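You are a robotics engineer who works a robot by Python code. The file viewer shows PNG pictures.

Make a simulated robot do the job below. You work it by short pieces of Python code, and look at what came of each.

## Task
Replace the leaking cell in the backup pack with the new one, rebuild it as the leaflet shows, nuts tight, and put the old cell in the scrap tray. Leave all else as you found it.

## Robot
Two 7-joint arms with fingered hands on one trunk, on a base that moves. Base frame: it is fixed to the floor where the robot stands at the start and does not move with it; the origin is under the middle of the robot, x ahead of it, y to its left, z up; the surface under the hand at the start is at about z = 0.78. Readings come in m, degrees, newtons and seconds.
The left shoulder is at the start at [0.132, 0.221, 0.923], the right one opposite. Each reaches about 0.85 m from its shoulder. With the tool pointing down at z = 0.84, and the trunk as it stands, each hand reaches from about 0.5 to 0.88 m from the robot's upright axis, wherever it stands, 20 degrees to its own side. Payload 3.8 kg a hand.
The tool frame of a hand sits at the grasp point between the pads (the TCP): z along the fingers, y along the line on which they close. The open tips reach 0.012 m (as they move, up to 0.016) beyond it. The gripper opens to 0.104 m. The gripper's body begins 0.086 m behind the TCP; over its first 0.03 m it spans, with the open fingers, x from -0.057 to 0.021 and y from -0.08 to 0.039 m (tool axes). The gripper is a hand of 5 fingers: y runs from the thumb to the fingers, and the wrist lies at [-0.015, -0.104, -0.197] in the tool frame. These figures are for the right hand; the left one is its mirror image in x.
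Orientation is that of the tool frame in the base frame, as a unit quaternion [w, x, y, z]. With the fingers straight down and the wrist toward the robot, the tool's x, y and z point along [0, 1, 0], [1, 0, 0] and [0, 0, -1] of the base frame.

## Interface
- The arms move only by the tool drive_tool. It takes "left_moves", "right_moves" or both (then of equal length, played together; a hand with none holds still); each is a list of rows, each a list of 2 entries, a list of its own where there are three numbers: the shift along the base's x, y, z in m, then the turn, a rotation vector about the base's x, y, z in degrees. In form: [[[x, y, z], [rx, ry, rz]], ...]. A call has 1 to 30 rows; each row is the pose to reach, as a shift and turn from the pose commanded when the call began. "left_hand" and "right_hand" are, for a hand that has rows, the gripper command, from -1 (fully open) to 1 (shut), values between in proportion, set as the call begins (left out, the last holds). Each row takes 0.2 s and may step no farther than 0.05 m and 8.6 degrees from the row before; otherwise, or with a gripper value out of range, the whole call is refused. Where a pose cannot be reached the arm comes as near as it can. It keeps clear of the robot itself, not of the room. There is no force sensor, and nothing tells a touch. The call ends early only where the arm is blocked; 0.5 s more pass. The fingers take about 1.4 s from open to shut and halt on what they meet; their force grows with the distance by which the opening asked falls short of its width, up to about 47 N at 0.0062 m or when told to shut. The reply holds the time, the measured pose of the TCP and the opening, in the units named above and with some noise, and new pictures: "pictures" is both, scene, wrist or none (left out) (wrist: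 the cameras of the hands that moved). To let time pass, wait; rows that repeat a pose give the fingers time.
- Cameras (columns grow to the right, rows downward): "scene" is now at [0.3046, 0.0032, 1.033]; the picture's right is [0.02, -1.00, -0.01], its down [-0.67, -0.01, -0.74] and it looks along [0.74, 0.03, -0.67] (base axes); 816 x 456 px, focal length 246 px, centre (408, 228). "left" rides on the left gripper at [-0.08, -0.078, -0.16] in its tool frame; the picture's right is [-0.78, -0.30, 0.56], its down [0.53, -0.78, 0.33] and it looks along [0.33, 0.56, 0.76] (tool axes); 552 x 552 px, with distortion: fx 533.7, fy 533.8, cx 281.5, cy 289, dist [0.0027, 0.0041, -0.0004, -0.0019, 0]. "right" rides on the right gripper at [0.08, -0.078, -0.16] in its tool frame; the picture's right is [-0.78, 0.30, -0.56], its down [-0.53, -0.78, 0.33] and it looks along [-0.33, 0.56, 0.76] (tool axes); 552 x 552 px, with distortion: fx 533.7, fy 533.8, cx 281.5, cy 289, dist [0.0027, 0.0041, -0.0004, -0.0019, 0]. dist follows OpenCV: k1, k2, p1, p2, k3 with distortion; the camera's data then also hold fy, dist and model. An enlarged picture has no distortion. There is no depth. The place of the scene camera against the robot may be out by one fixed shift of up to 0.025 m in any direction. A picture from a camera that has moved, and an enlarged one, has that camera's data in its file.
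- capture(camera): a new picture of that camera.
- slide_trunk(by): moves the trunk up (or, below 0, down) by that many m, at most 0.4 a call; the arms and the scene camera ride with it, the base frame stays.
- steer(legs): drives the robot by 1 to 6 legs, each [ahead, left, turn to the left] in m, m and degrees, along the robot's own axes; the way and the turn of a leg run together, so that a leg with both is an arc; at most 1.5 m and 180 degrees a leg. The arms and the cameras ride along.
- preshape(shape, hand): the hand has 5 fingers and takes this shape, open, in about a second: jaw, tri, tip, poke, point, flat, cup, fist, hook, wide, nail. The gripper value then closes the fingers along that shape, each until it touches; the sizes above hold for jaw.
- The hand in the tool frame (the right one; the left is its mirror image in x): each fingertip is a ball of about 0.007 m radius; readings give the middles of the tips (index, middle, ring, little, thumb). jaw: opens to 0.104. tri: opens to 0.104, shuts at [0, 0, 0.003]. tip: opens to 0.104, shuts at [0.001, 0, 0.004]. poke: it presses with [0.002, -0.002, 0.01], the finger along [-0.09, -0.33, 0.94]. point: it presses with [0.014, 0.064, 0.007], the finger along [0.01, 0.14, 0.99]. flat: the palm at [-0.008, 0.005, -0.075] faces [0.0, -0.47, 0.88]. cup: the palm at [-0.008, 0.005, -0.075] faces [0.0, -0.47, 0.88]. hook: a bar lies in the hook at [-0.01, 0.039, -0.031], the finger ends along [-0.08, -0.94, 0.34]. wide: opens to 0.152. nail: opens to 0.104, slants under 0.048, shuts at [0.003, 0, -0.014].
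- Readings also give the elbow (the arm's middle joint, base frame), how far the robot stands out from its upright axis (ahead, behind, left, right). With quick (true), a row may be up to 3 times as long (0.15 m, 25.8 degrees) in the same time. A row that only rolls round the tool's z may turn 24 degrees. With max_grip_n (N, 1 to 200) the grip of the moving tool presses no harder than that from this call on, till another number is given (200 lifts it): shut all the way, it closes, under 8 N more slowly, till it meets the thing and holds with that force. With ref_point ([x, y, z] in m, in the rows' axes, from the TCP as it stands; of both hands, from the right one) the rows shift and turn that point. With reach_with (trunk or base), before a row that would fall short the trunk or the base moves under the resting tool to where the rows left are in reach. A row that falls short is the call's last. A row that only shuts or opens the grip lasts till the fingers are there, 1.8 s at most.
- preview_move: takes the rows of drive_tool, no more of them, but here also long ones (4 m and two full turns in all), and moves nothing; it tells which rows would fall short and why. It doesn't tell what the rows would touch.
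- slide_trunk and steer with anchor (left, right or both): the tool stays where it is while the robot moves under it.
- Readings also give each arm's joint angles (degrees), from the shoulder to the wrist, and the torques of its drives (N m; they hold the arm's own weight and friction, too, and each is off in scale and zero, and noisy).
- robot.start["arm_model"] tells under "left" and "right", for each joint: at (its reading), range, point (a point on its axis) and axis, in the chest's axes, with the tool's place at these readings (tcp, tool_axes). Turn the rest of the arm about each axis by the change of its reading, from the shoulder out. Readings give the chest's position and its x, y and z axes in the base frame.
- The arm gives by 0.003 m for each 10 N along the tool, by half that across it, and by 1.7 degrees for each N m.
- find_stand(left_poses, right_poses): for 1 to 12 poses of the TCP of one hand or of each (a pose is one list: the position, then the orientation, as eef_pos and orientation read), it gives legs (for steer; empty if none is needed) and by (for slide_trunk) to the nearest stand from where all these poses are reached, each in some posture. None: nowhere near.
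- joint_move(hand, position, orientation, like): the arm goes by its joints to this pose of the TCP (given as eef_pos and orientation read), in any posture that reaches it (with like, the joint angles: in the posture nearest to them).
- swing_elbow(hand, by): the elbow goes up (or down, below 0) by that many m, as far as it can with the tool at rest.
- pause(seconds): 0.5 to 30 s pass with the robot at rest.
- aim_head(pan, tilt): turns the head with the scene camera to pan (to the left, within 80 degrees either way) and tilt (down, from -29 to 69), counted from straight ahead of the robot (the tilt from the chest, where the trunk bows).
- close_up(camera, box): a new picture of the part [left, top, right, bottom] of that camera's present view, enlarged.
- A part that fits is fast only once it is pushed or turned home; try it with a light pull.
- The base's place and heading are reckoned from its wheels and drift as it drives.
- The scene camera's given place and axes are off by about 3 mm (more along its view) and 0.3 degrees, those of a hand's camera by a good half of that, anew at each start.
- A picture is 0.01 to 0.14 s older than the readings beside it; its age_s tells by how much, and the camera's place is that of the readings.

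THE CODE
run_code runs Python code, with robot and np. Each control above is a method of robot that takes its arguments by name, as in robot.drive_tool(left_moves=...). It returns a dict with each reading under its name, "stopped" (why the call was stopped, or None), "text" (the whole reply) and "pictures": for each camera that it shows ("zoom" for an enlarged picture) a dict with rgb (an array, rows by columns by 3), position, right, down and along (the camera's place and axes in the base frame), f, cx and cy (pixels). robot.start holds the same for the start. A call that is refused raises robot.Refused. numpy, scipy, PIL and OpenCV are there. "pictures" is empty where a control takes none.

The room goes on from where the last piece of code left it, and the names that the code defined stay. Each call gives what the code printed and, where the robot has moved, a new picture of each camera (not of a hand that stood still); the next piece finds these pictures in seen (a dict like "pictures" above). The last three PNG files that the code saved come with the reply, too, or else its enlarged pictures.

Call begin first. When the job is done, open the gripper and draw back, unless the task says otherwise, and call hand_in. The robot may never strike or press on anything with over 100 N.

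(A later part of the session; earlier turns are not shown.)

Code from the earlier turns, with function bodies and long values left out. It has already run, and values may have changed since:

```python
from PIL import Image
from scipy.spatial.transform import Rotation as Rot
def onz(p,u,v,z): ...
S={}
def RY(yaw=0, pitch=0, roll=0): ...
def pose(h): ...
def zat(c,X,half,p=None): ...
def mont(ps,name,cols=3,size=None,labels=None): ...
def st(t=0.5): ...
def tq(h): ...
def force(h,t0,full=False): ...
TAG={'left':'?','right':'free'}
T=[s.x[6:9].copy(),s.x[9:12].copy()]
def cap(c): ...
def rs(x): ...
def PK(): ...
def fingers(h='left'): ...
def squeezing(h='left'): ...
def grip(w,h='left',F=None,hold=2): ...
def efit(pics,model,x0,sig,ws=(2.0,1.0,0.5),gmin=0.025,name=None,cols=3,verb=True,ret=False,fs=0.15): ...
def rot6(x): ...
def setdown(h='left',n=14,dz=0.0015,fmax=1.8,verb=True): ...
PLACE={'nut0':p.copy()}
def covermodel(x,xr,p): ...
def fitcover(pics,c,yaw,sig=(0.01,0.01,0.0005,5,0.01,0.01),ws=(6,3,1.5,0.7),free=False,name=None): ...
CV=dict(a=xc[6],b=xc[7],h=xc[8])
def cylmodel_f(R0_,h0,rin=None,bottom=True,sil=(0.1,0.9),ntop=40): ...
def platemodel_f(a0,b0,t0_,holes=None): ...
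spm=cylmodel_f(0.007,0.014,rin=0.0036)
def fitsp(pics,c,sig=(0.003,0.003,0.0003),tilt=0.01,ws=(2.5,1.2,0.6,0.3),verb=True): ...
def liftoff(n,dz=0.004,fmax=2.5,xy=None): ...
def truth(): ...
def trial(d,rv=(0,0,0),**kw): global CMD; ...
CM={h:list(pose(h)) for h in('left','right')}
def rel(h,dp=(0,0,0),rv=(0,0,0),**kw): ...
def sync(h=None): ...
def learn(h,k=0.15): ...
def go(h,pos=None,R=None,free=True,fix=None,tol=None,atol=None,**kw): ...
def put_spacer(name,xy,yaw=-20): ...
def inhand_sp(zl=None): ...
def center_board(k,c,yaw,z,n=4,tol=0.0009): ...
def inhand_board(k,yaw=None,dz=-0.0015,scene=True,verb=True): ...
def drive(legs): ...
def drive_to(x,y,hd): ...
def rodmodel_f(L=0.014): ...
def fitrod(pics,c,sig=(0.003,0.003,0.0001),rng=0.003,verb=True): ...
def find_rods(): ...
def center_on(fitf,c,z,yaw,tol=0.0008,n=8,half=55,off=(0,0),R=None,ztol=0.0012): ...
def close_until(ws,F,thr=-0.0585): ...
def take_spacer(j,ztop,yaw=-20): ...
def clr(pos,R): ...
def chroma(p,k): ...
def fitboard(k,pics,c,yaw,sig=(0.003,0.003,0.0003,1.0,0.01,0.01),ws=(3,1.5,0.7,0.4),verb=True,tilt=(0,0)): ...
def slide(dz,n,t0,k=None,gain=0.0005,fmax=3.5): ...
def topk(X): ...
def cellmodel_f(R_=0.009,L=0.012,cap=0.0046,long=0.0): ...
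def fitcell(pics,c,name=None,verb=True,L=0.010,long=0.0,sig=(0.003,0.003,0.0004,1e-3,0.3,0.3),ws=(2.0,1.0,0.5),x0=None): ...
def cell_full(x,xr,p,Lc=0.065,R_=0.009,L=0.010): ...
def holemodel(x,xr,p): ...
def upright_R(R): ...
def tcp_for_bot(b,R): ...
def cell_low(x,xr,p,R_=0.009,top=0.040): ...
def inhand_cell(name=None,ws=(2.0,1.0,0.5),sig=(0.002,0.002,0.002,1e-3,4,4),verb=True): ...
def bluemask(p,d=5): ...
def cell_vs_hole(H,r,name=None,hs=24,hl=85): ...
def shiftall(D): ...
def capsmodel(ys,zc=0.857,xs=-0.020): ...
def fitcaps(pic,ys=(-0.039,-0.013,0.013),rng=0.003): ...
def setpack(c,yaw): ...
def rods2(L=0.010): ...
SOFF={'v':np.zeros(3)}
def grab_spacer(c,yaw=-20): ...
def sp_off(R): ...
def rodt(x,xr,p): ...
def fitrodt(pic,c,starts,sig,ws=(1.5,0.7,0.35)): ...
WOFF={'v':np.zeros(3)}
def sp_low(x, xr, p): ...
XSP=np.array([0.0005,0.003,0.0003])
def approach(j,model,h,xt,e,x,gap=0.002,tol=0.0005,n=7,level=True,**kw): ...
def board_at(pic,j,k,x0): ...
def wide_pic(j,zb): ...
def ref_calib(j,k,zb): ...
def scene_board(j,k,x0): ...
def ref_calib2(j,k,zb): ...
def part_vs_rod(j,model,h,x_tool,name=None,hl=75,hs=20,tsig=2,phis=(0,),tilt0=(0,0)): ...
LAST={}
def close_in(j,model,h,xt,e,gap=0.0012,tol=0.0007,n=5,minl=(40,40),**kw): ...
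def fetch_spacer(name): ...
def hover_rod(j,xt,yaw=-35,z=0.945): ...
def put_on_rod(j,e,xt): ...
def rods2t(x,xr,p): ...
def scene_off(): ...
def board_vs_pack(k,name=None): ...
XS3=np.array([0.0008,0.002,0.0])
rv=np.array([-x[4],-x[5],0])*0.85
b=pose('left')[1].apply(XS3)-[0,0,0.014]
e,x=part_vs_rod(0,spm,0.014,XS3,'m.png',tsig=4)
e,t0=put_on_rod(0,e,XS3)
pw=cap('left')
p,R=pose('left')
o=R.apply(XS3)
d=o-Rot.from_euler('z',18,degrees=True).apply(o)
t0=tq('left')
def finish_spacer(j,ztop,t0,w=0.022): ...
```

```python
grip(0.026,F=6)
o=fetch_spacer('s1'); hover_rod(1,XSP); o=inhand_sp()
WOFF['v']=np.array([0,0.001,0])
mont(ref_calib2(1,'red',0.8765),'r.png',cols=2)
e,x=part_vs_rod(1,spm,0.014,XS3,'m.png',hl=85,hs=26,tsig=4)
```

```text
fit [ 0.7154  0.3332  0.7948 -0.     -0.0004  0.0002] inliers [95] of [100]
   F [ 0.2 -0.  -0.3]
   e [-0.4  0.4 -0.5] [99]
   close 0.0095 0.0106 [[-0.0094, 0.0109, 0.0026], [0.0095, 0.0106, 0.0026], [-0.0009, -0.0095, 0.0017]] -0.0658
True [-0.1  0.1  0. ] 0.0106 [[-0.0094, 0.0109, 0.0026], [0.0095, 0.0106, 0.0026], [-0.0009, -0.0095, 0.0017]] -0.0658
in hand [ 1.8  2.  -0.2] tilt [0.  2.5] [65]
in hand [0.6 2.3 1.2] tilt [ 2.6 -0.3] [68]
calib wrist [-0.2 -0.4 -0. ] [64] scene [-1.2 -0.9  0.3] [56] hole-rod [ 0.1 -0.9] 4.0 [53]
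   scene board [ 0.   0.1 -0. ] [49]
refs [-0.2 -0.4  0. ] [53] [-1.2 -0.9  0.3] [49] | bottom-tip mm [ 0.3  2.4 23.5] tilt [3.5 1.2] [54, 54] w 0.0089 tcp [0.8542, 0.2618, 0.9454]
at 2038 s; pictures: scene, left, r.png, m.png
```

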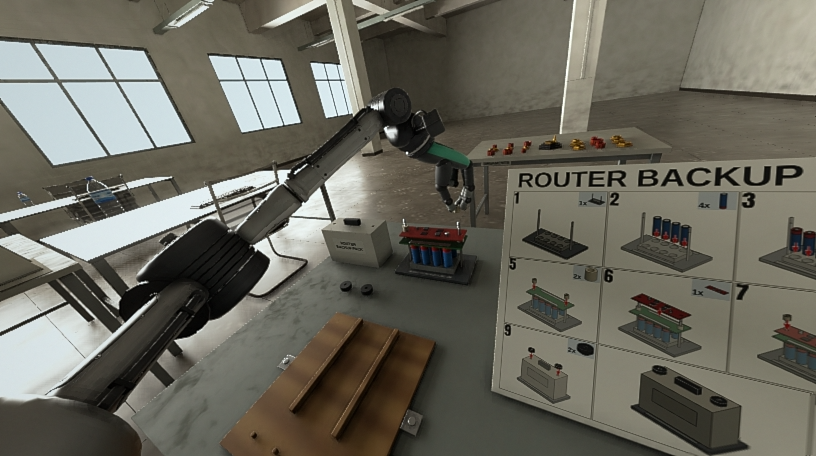

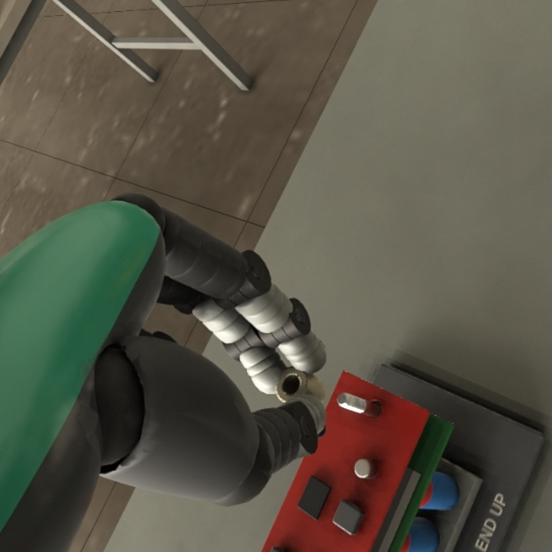

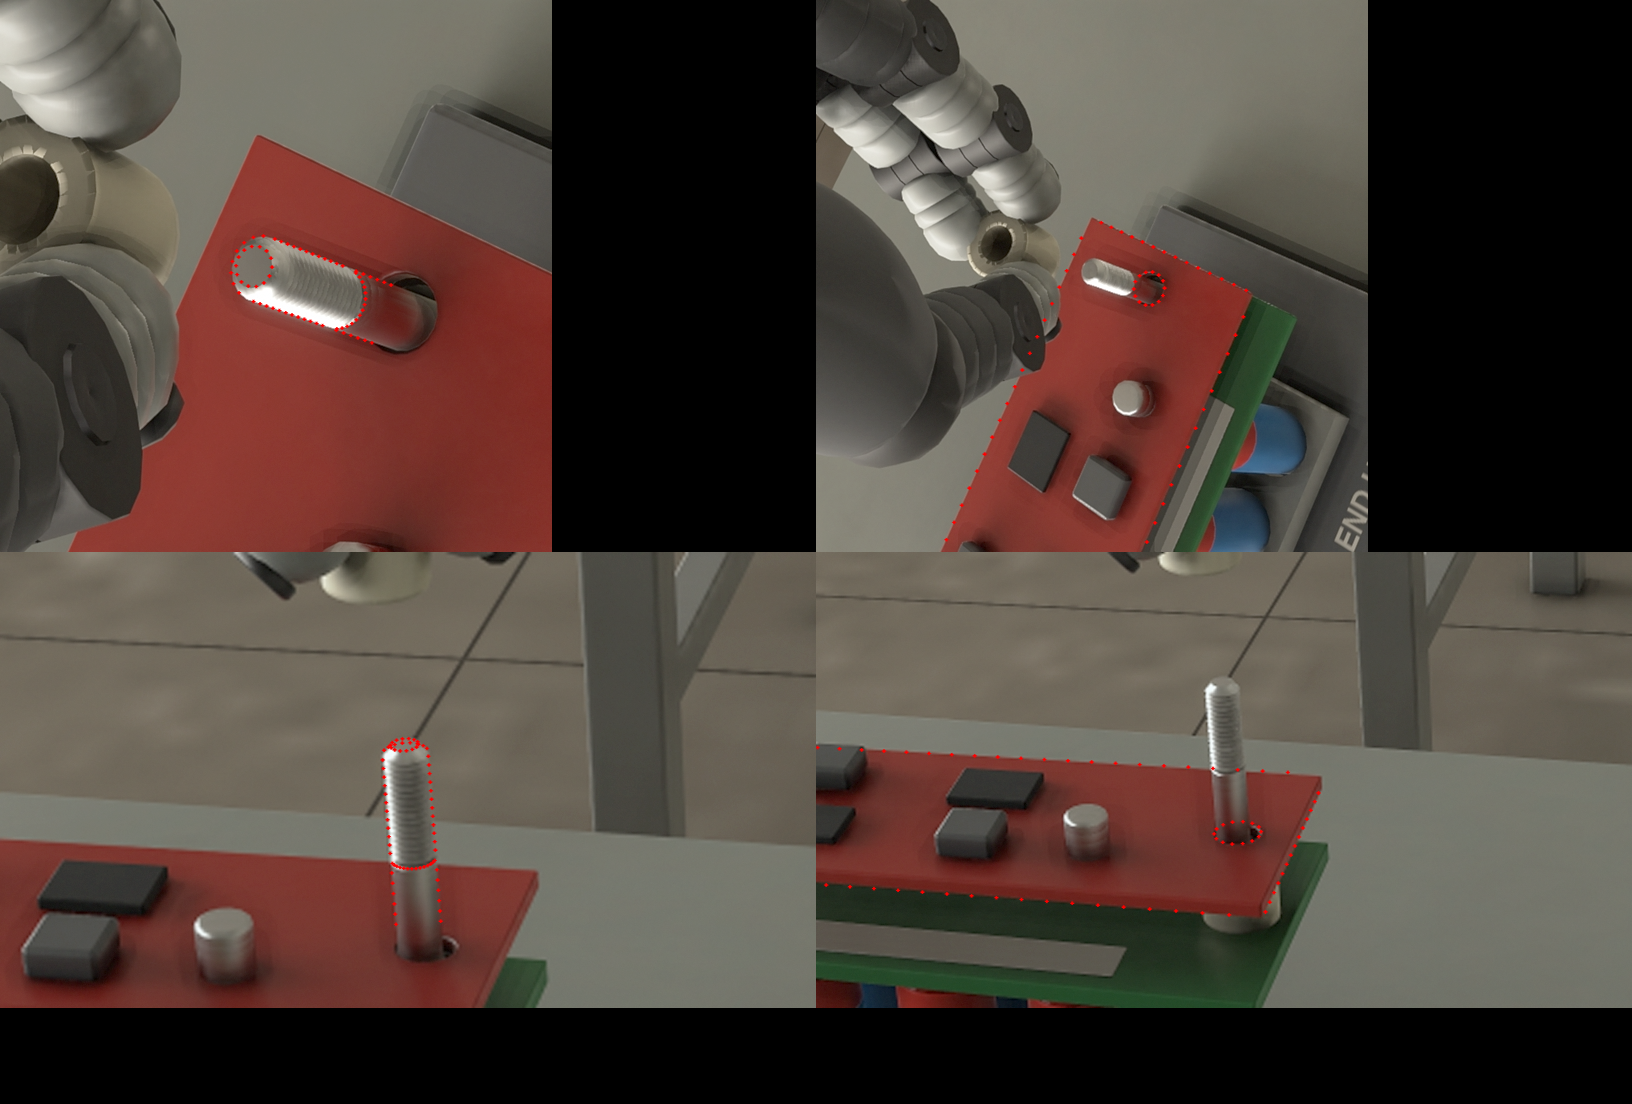

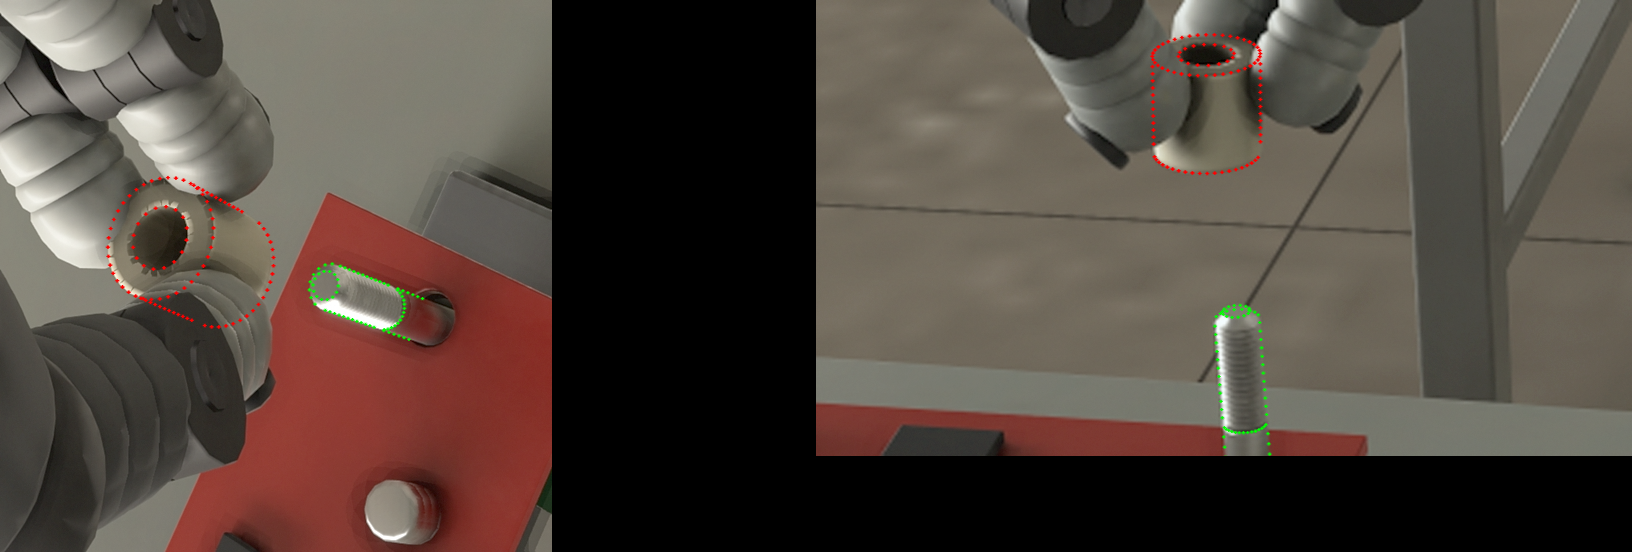

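```python
rv=np.array([-x[4],-x[5],0])*0.7; b=pose('left')[1].apply(XS3)-[0,0,0.014]
rel('left',np.r_[-e[:2]*0.9,-(e[2]-0.010)]-np.cross(np.radians(rv),b),rv=rv,step=0.005,hold=1)
e,x=part_vs_rod(1,spm,0.014,XS3,None,tsig=4); assert min(LAST['inl'])>=40
e,t0=put_on_rod(1,e,XS3)
```

```text
refs [ 1.5 -0.7  0. ] [45] [-1.2 -1.   0.3] [49] | bottom-tip mm [-0.3  0.9 10.8] tilt [ 1.3 -0.2] [63, 53] w 0.0087 tcp [0.8535, 0.2602, 0.9326]
refs [-0.  -0.8  0. ] [44] [-1.2 -0.9  0.3] [50] | bottom-tip mm [-1.1 -1.   5.1] tilt [ 1.1 -0.4] [57, 58] w 0.0087 tcp [0.8517, 0.2593, 0.9266]
refs [0.1 0.3 0. ] [42] [-1.2 -0.9  0.3] [49] | bottom-tip mm [-0.8  0.2  1.2] tilt [-0.4  4. ] [58, 56] w 0.009 tcp [0.8543, 0.2602, 0.9225]
refs [-0.1 -0.2  0. ] [42] [-1.2 -0.9  0.3] [49] | bottom-tip mm [-0.2 -0.7  0.9] tilt [-0.8  3.6] [58, 50] w 0.0091 tcp [0.8537, 0.2599, 0.9213]
refs [-0.   0.5  0. ] [42] [-1.2 -0.9  0.3] [49] | bottom-tip mm [-0.1  0.4  1.5] tilt [-0.6  4.1] [58, 53] w 0.0092 tcp [0.8538, 0.2604, 0.923]
[0.8538, 0.2603, 0.9216] 0.0096 [-0.   0.  -0.1]
[0.8541, 0.2598, 0.9193] 0.0096 [-0.2  0.1 -0.1]
[0.8553, 0.2601, 0.9171] 0.0096 [-0.7  0.2  0.2]
[0.8538, 0.2609, 0.9157] 0.0096 [-0.1 -0.  -0.4]
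refs [0.3 0.6 0. ] [41] [-1.2 -0.9  0.3] [48] | bottom-tip mm [ 0.2  0.4 -5.8] tilt [-1.8  3.4] [61, 57] w 0.0101 tcp [0.8539, 0.261, 0.9159]
at 2047 s; pictures: scene, left, m.png, m2.png
```

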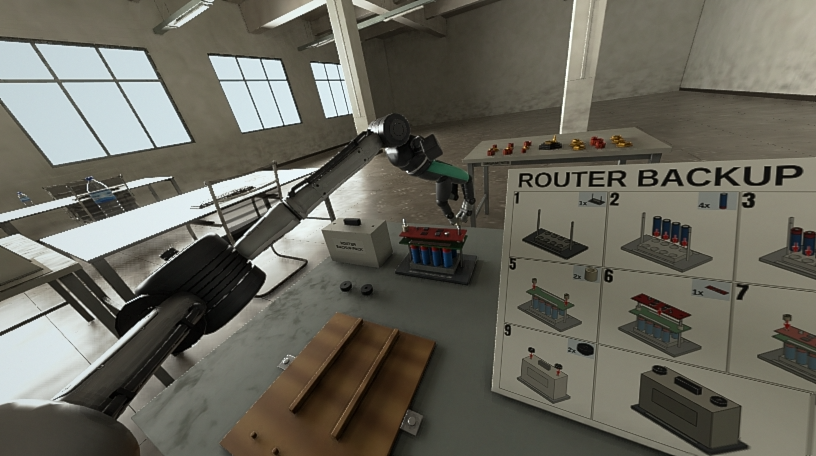

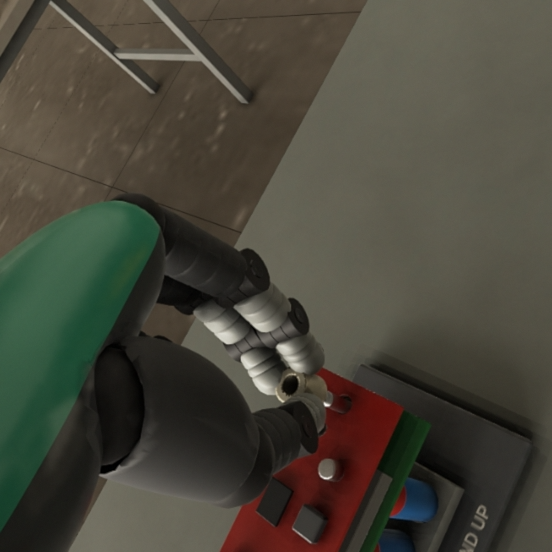

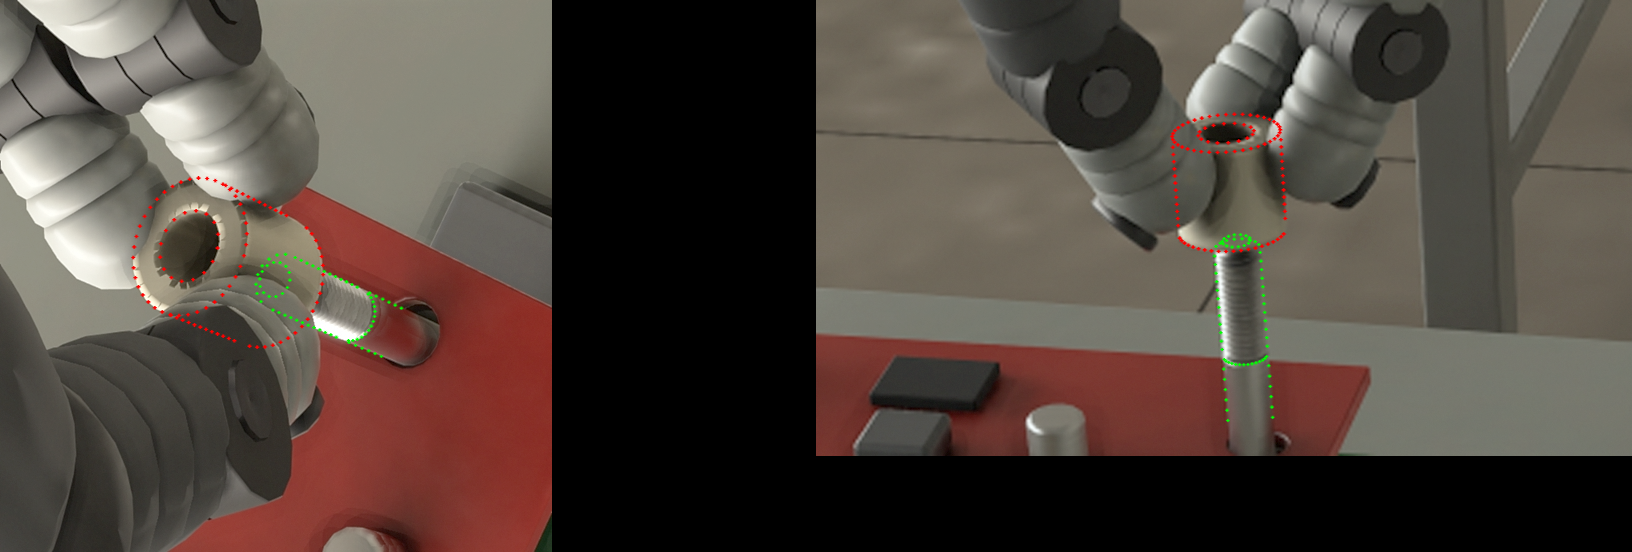

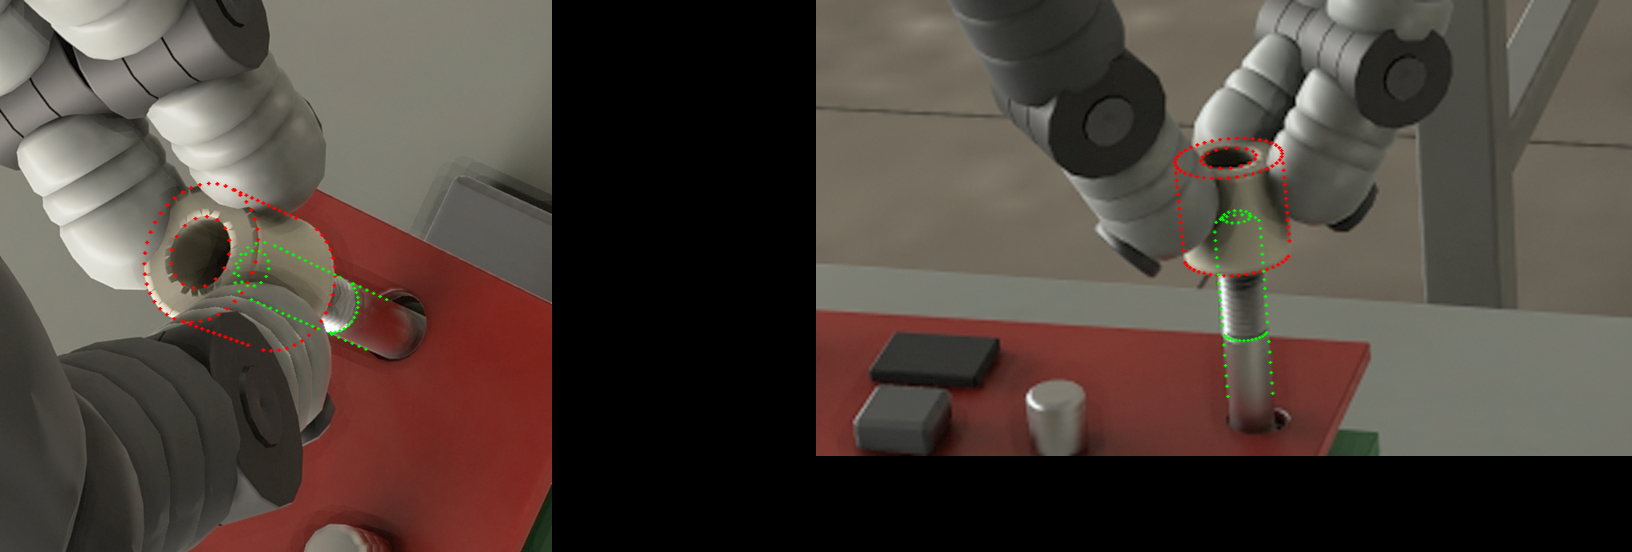

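```python
assert slide(-0.005,2,t0)
p,R=pose('left'); o=R.apply(XS3); d=o-Rot.from_euler('z',15,degrees=True).apply(o)
rel('left',[d[0],d[1],0],rv=[0,0,15],astep=3); st(); print(S['left_eef_pos'],S['left_width']); t0=tq('left')
mont(finish_spacer(1,0.8903,t0),'m.png',cols=2)
go('left',[0.83,0.35,0.97],RY(-15),step=0.02); grip(0.104,F=15); Tb=[t.copy() for t in T]; ims=find_rods(); print([(T[j]-Tb[j]).round(4) for j in (0,1)])
print(CV)
mont([zat('scene',PK()[0]-[0,0,0.05],62),zat('scene',PLACE['cover'][0]-[0,0,0.03],62)],'m2.png',cols=2)
```

```text
[0.8539, 0.2589, 0.9101] 0.0101 [-0.6 -0.1  0.2] 
    [0.8553, 0.2608, 0.9043] 0.0091 [ 0.2 -0.1 -0.4] 
[0.855, 0.2608, 0.9038] 0.0055
    [0.8553, 0.2588, 0.8974] 0.0081 [-0.5  0.2 -0.1] 
    [0.8559, 0.2598, 0.8943] 0.0081 [-1.2 -0.1  0.6] 
    [0.8544, 0.2604, 0.8931] [ 0.2  0.2 -0.1]
    [0.8544, 0.2599, 0.8921] [ 1.4  0.  -0.6]
False
[0.8544 0.2599 0.8921]
fit [ 0.8559  0.2595  0.8902 -0.      0.0001  0.0003] inliers [78] of [100]
rod [0.8481 0.3902 0.9073] [47]
rod [0.8561 0.2601 0.9073] [46]
len 0.1303 (array([0.8521, 0.3251, 0.9073]), np.float64(3.5245349027154087))
[array([0.0001, 0.0008, 0.    ]), array([0.0001, 0.0005, 0.    ])]
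{'a': np.float64(0.03865969271889992), 'b': np.float64(0.08137291915579266), 'h': np.float64(0.10323909176839148)}
at 2066 s; pictures: scene, left, m.png, m2.png
```

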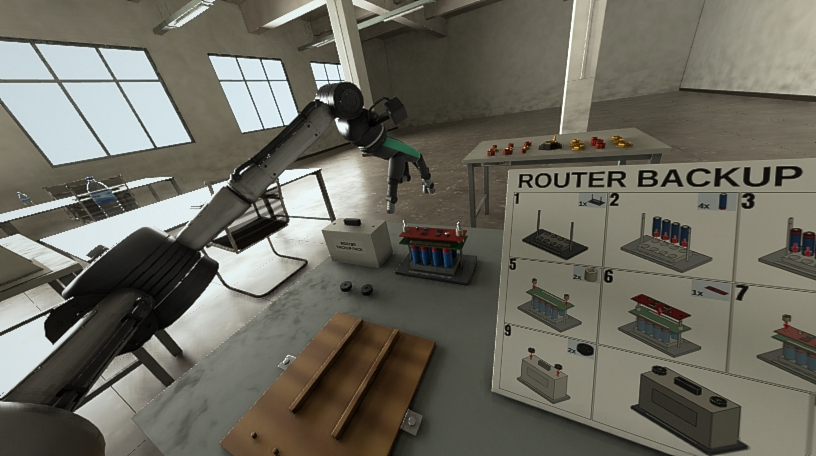

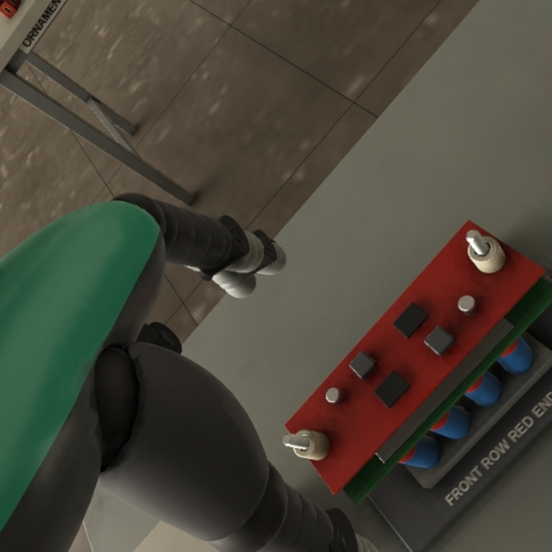

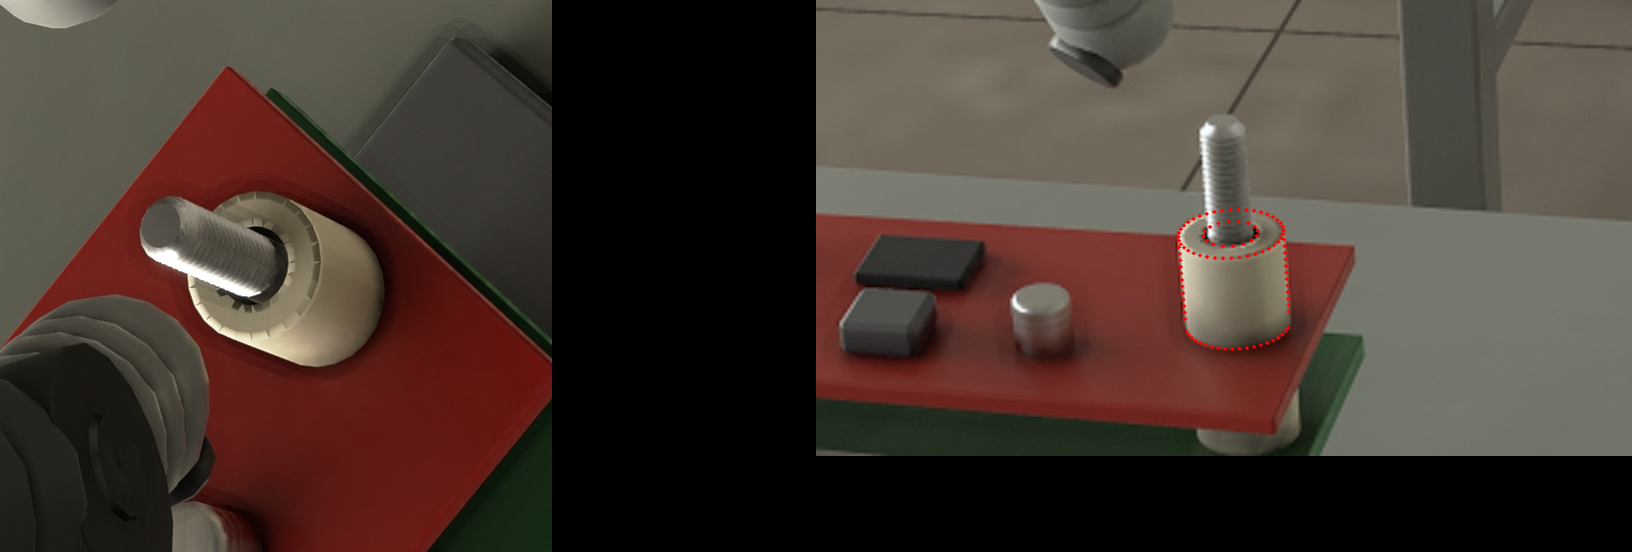

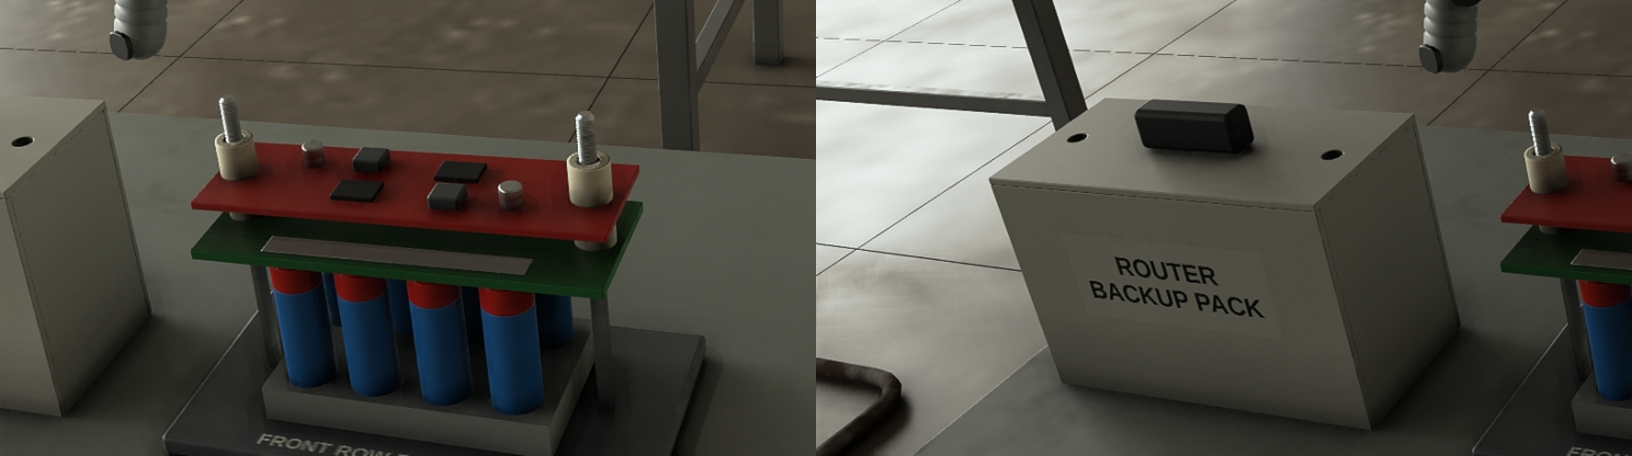

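```python
setpack([0.852,0.3248],3.53)
c=PLACE['cover'][0].copy(); yaw=PLACE['cover'][1]; c[2]=0.780+CV['h']
go('left',[c[0],c[1],0.97],RY(yaw),step=0.025); go('left',[c[0],c[1],0.93],RY(yaw),step=0.015)
w=cap('left'); zl=zat('left',c-[0,0.03,0.02],210); zs=zat('scene',c-[0,0,0.045],62); zs['position']=np.array(zs['position'])-SOFF['v']
x=fitcover([zl],c,yaw,sig=(0.005,0.005,0.0003,2,0.01,0.01),ws=(4,2,1,0.5))
x2=fitcover([zl,zs],c,yaw,sig=(0.005,0.005,0.0003,2,0.01,0.01),ws=(4,2,1,0.5),name='m.png')
```

```text
fit [0.8389 0.5479 0.8827 3.4245 0.0002 0.0037] inliers [57] of [132]
fit [ 0.8388  0.5487  0.884   2.7482 -0.0065 -0.0027] inliers [27, 109] of [132, 162]
at 2070 s; pictures: scene, left, m.png
```

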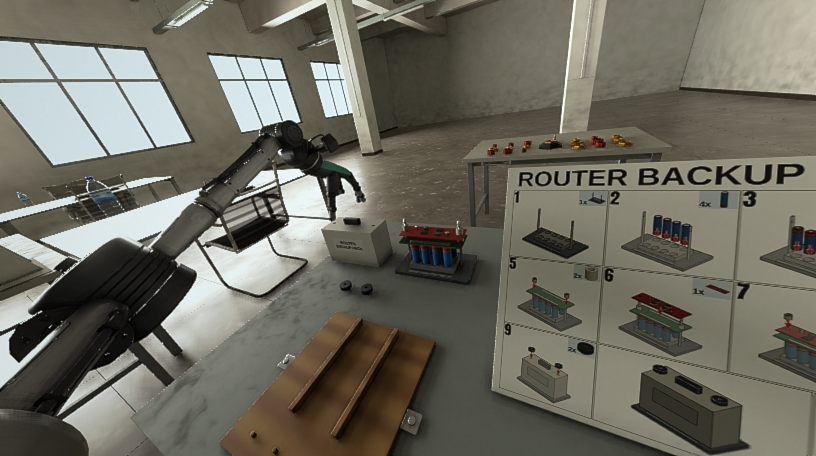

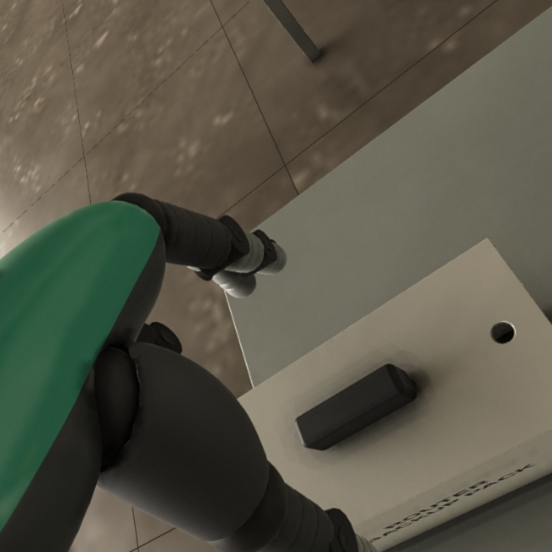

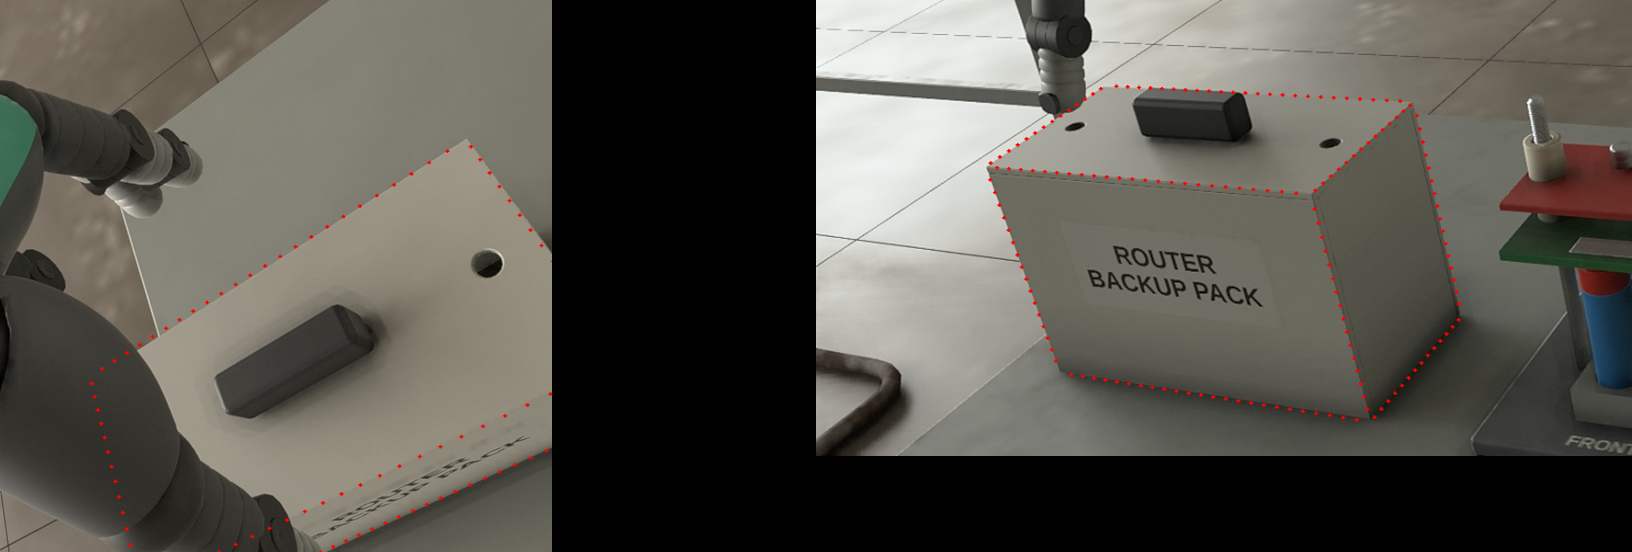

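```python
c=np.array([0.8388,0.5484,0.8835]); yaw=2.9
go('left',[c[0],c[1],0.90],RY(yaw),step=0.01); st(); t0=tq('left')
go('left',[c[0],c[1],0.885],RY(yaw),step=0.005,free=False); F=force('left',t0); print(F.round(1)); assert np.linalg.norm(F)<2.5
go('left',[c[0],c[1],0.873],RY(yaw),step=0.005,free=False); F=force('left',t0); print(F.round(1),pose('left')[0]); assert np.linalg.norm(F)<2.5
t0=tq('left'); grip(0.090,F=15,hold=1); print(close_until((0.082,0.076,0.070),15)); grip(0.067,F=15); st(); print(S['left_width'],fingers(),squeezing(),force('left',t0).round(1))
rel('left',[0,0,0.01],step=0.003); st(); print(S['left_width'],squeezing(),force('left',t0).round(1))
def cover_pics(top,hs=66):
    zl=zat('left',top-[0,0.03,0.0],230); zs=zat('scene',top-[0,0,0.045],hs); zs['position']=np.array(zs['position'])-SOFF['v']; return zl,zs
p,R=pose('left'); top=p+[0,0,0.0102]
x=fitcover(cover_pics(top),top,yaw,sig=(0.003,0.003,0.003,2,2,2),ws=(3,1.5,0.7),name='m.png'); print(R.inv().apply(x[:3]-p))
```

```text
[ 0.2 -0.1 -0.1]
[ 0.2 -0.2 -0.2] [0.8387 0.5476 0.8735]
   close 0.082 0.0843 [[-0.0088, 0.0473, 0.0041], [0.009, 0.0479, 0.0037], [0.0005, -0.0495, 0.0034]] -0.0552
   close 0.076 0.0787 [[-0.0088, 0.0442, 0.0049], [0.0076, 0.0448, 0.0033], [0.0004, -0.0463, 0.003]] -0.0594
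True
0.075 [[-0.0077, 0.0435, 0.0041], [0.009, 0.0433, 0.0047], [0.0005, -0.0442, 0.003]] -0.0654 [-0.2 -0.1 -0.7]
0.075 -0.0654 [-0.2  0.1 -1.7]
fit [ 0.8385  0.5505  0.8943  2.9502 -0.4769 -0.0709] inliers [62, 145] of [162, 162]
[ 0.002   0.0003 -0.0107]
at 2083 s; pictures: scene, left, m.png
```

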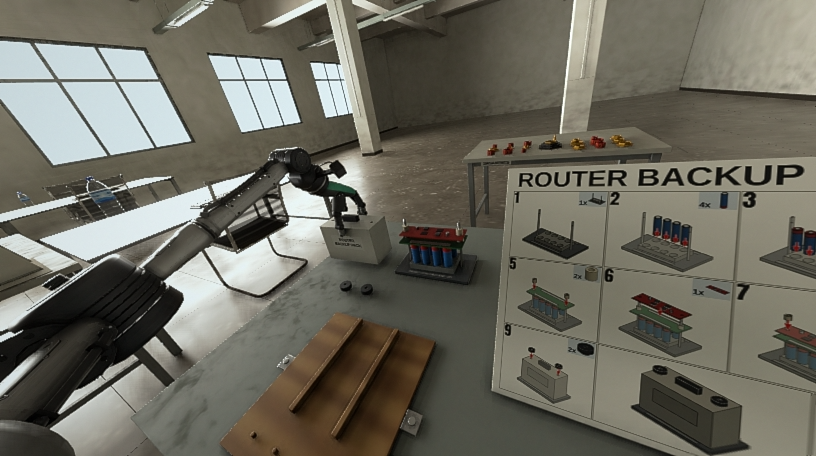

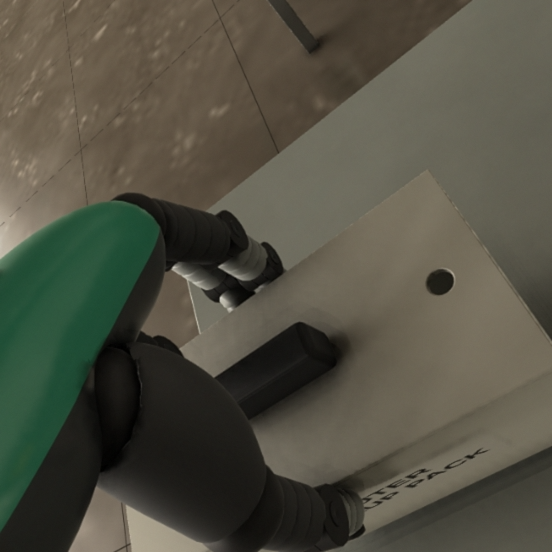

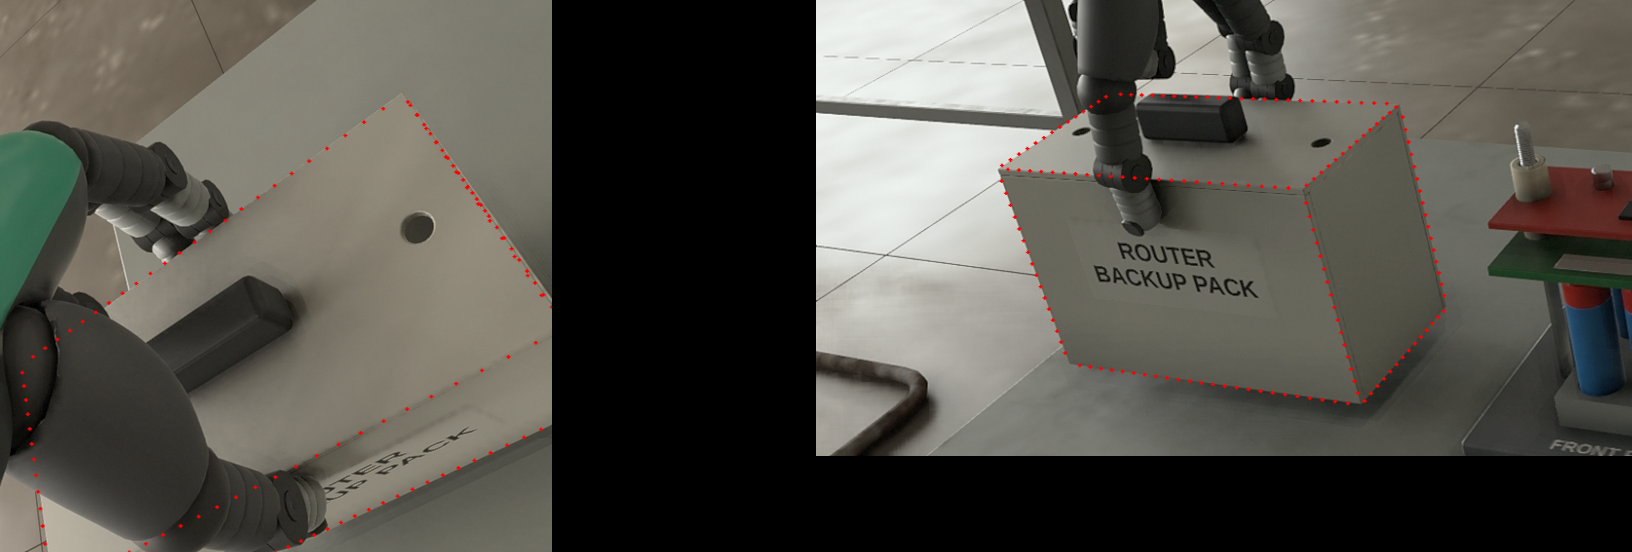

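```python
CH={'top':R.inv().apply(x[:3]-p),'R':R.inv()*rot6(x)}
def cover_now(name=None,hs=66,ws=(3,1.5,0.7,0.4)):
    st(); p,R=pose('left'); top=p+R.apply(CH['top']); a=(R*CH['R']).as_euler('XYZ',degrees=True)
    pics=cover_pics(top,hs); o=efit(list(pics),covermodel,[*top,a[2],a[0],a[1]],(0.003,0.003,0.003,2,2,2),ws=ws,name=name,gmin=0.015,cols=2,ret=True,verb=False); x=o[0]
    CH['top']=R.inv().apply(x[:3]-p); CH['R']=R.inv()*rot6(x); c,yaw=PK(); bot=x[:3]-rot6(x).apply([0,0,CV['h']])
    print('cover top-pack',((x[:3]-c)*1000).round(1),'bottom',((bot-c)*1000).round(1),'dyaw',(x[3]-yaw).round(2),'tilt',x[4:6].round(2),o[2],'inhand',(CH['top']*1000).round(1),'w',S['left_width'],squeezing())
    return x-np.r_[c,yaw,0,0]
rel('left',[0,0,1.022-CM['left'][0][2]],step=0.008); e=cover_now()
o=scene_off()
c_,y_=PK(); go('left',[c_[0],c_[1]-0.001,1.02],RY(y_),step=0.008); e=cover_now('m.png',hs=80)
```

```text
cover top-pack [-12.3 224.  125.3] bottom [-12.  222.1  22.1] dyaw -0.64 tilt [-1.03 -0.17] [42, 126] inhand [  1.2   0.4 -12.2] w 0.0748 -0.0658
scene offset [-1.8 -1.4  1. ] [3.58 0.27 0.  ] [99]
cover top-pack [ -1.4  -0.7 125. ] bottom [-1.2 -0.1 21.7] dyaw -0.15 tilt [ 0.37 -0.13] [47, 91] inhand [  0.8  -1.6 -10.1] w 0.0743 -0.0658
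at 2095 s; pictures: scene, left, m.png
```

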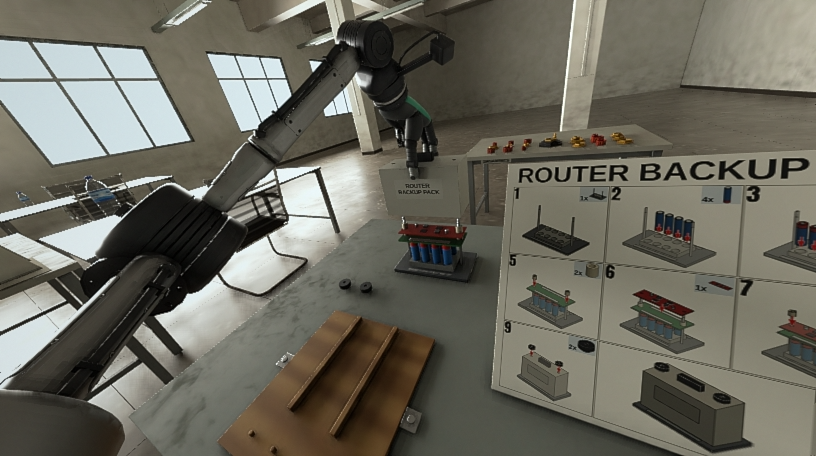

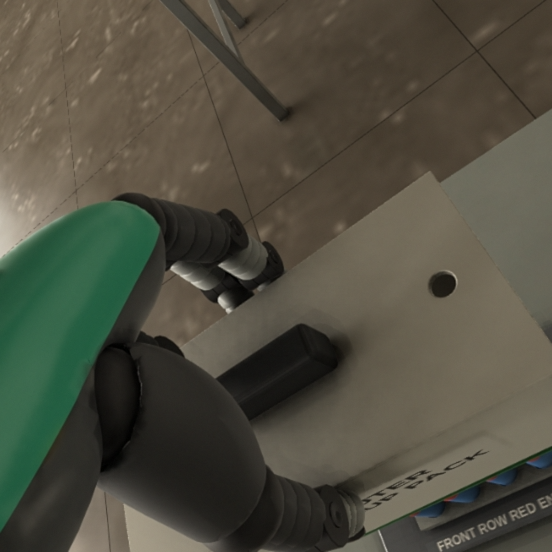

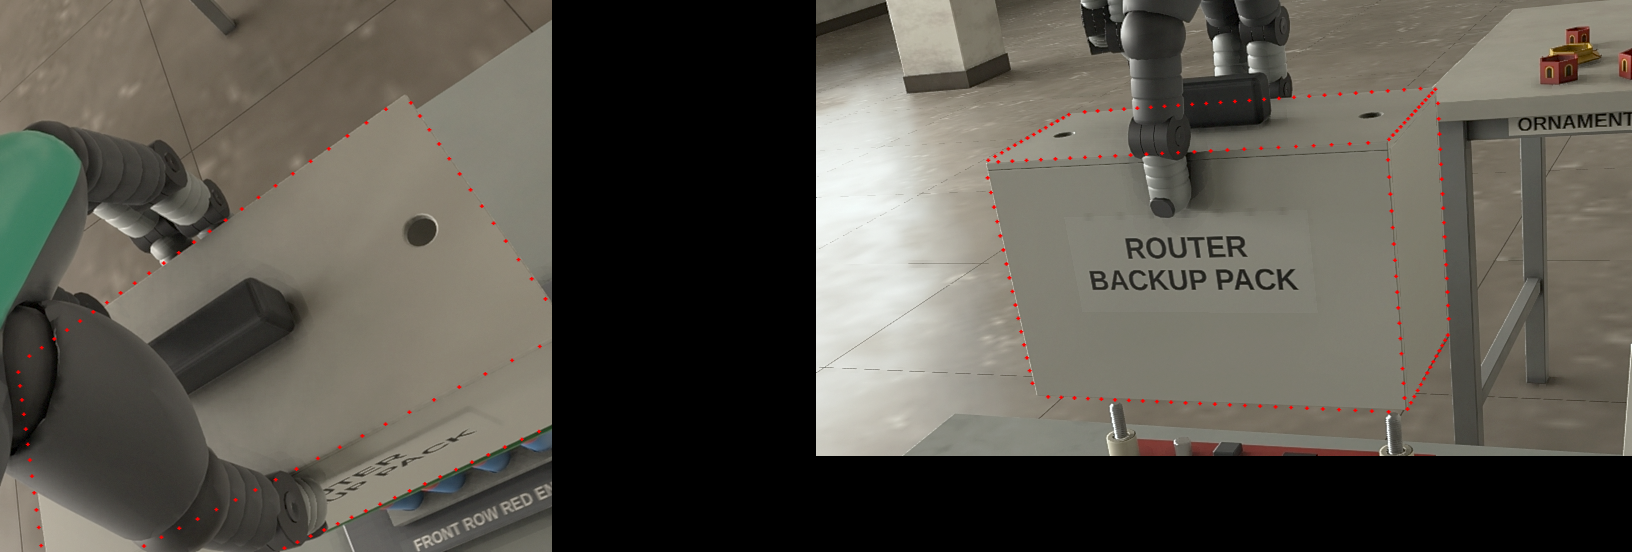

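```python
st(); t0=tq('left')
rel('left',[0.001,0.0003,-0.03],step=0.006); F=force('left',t0); print(F.round(1)); e=cover_now()
rel('left',[-e[0]*0.6,-e[1]*0.6,-0.016],step=0.005); F=force('left',t0); print(F.round(1)); e=cover_now()
for i in range(12):
    if e[2]<0.0125: break
    dz=min(0.008,e[2]-0.008)
    rel('left',[-e[0]*0.4,-e[1]*0.4,-dz],step=0.004); F=force('left',t0); print(F.round(1),end=' '); e=cover_now('m.png')
    if np.linalg.norm(F)>2.2 or np.abs(e[4:6]).max()>2 or np.linalg.norm(e[:2])>0.004: break
Image.fromarray(np.asarray(zat('left',T[1]+[0,0,0.004],45)['rgb'])).save('r.png')
```

```text
[ 0.3 -0.1 -0.4]
cover top-pack [ 2.2  0.1 93.7] bottom [ 2.5  0.7 -9.6] dyaw 0.15 tilt [ 0.33 -0.17] [63, 110] inhand [ 1.2 -0.3 -9.6] w 0.0743 -0.0658
[ 0.4 -0.2 -0.7]
cover top-pack [ 0.2 -1.5 78.1] bottom [  0.3  -1.2 -25.2] dyaw -0.21 tilt [ 0.14 -0.04] [38, 116] inhand [ 2.1 -0.1 -9.8] w 0.073 -0.0658
[ 0.3 -0.2 -0.8] cover top-pack [-0.9 -0.2 69.8] bottom [ -0.6  -0.1 -33.4] dyaw -0.54 tilt [ 0.06 -0.17] [39, 106] inhand [  0.7  -0.4 -10.5] w 0.073 -0.0658
[ 0.8 -0.5 -1.3] cover top-pack [ 0.   0.5 62.3] bottom [  0.1   0.7 -41. ] dyaw -0.27 tilt [ 0.11 -0.05] [49, 108] inhand [  1.5  -0.1 -11. ] w 0.0727 -0.0658
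[ 0.7 -0.3 -1. ] cover top-pack [-0.8  0.2 54.3] bottom [ -0.2   0.4 -48.9] dyaw -0.34 tilt [ 0.09 -0.33] [28, 113] inhand [ -0.3  -0.7 -10.5] w 0.0738 -0.0658
[ 0.4 -0.3 -1.3] cover top-pack [-1.6 -0.3 46.5] bottom [ -1.1  -3.1 -56.7] dyaw -0.15 tilt [-1.59 -0.28] [56, 92] inhand [  0.9  -1.3 -11.3] w 0.0746 -0.0658
[ 0.6 -0.2 -1.5] cover top-pack [ 0.2 -0.4 38.6] bottom [ -1.6  -3.3 -64.5] dyaw -0.42 tilt [-1.62  1.01] [66, 90] inhand [  1.1  -0.3 -10.4] w 0.0746 -0.0658
[ 0.5 -0.4 -1.6] cover top-pack [ 0.1  1.2 29.5] bottom [  0.1  -0.8 -73.7] dyaw 0.43 tilt [-1.12  0.04] [58, 102] inhand [  2.   -0.3 -10.6] w 0.0746 -0.0658
[ 1.1 -0.7 -1.6] cover top-pack [ 0.   0.  20.9] bottom [ -1.    0.9 -82.3] dyaw -0.96 tilt [0.51 0.58] [33, 120] inhand [ 2.   0.  -9.7] w 0.0747 -0.0658
[ 0.2 -0.7 -1. ] cover top-pack [ 0.5 -0.3 13.5] bottom [ -0.2   0.9 -89.7] dyaw 0.04 tilt [0.65 0.42] [48, 117] inhand [  0.5   0.6 -10.3] w 0.0755 -0.0658
[ 0.8 -0.6 -1.4] cover top-pack [ 0.3 -1.1  8.4] bottom [ -0.9  -0.4 -94.8] dyaw 0.78 tilt [0.36 0.67] [54, 108] inhand [ 0.6 -1.2 -9.7] w 0.074 -0.0658
at 2113 s; pictures: scene, left, m.png, r.png
```

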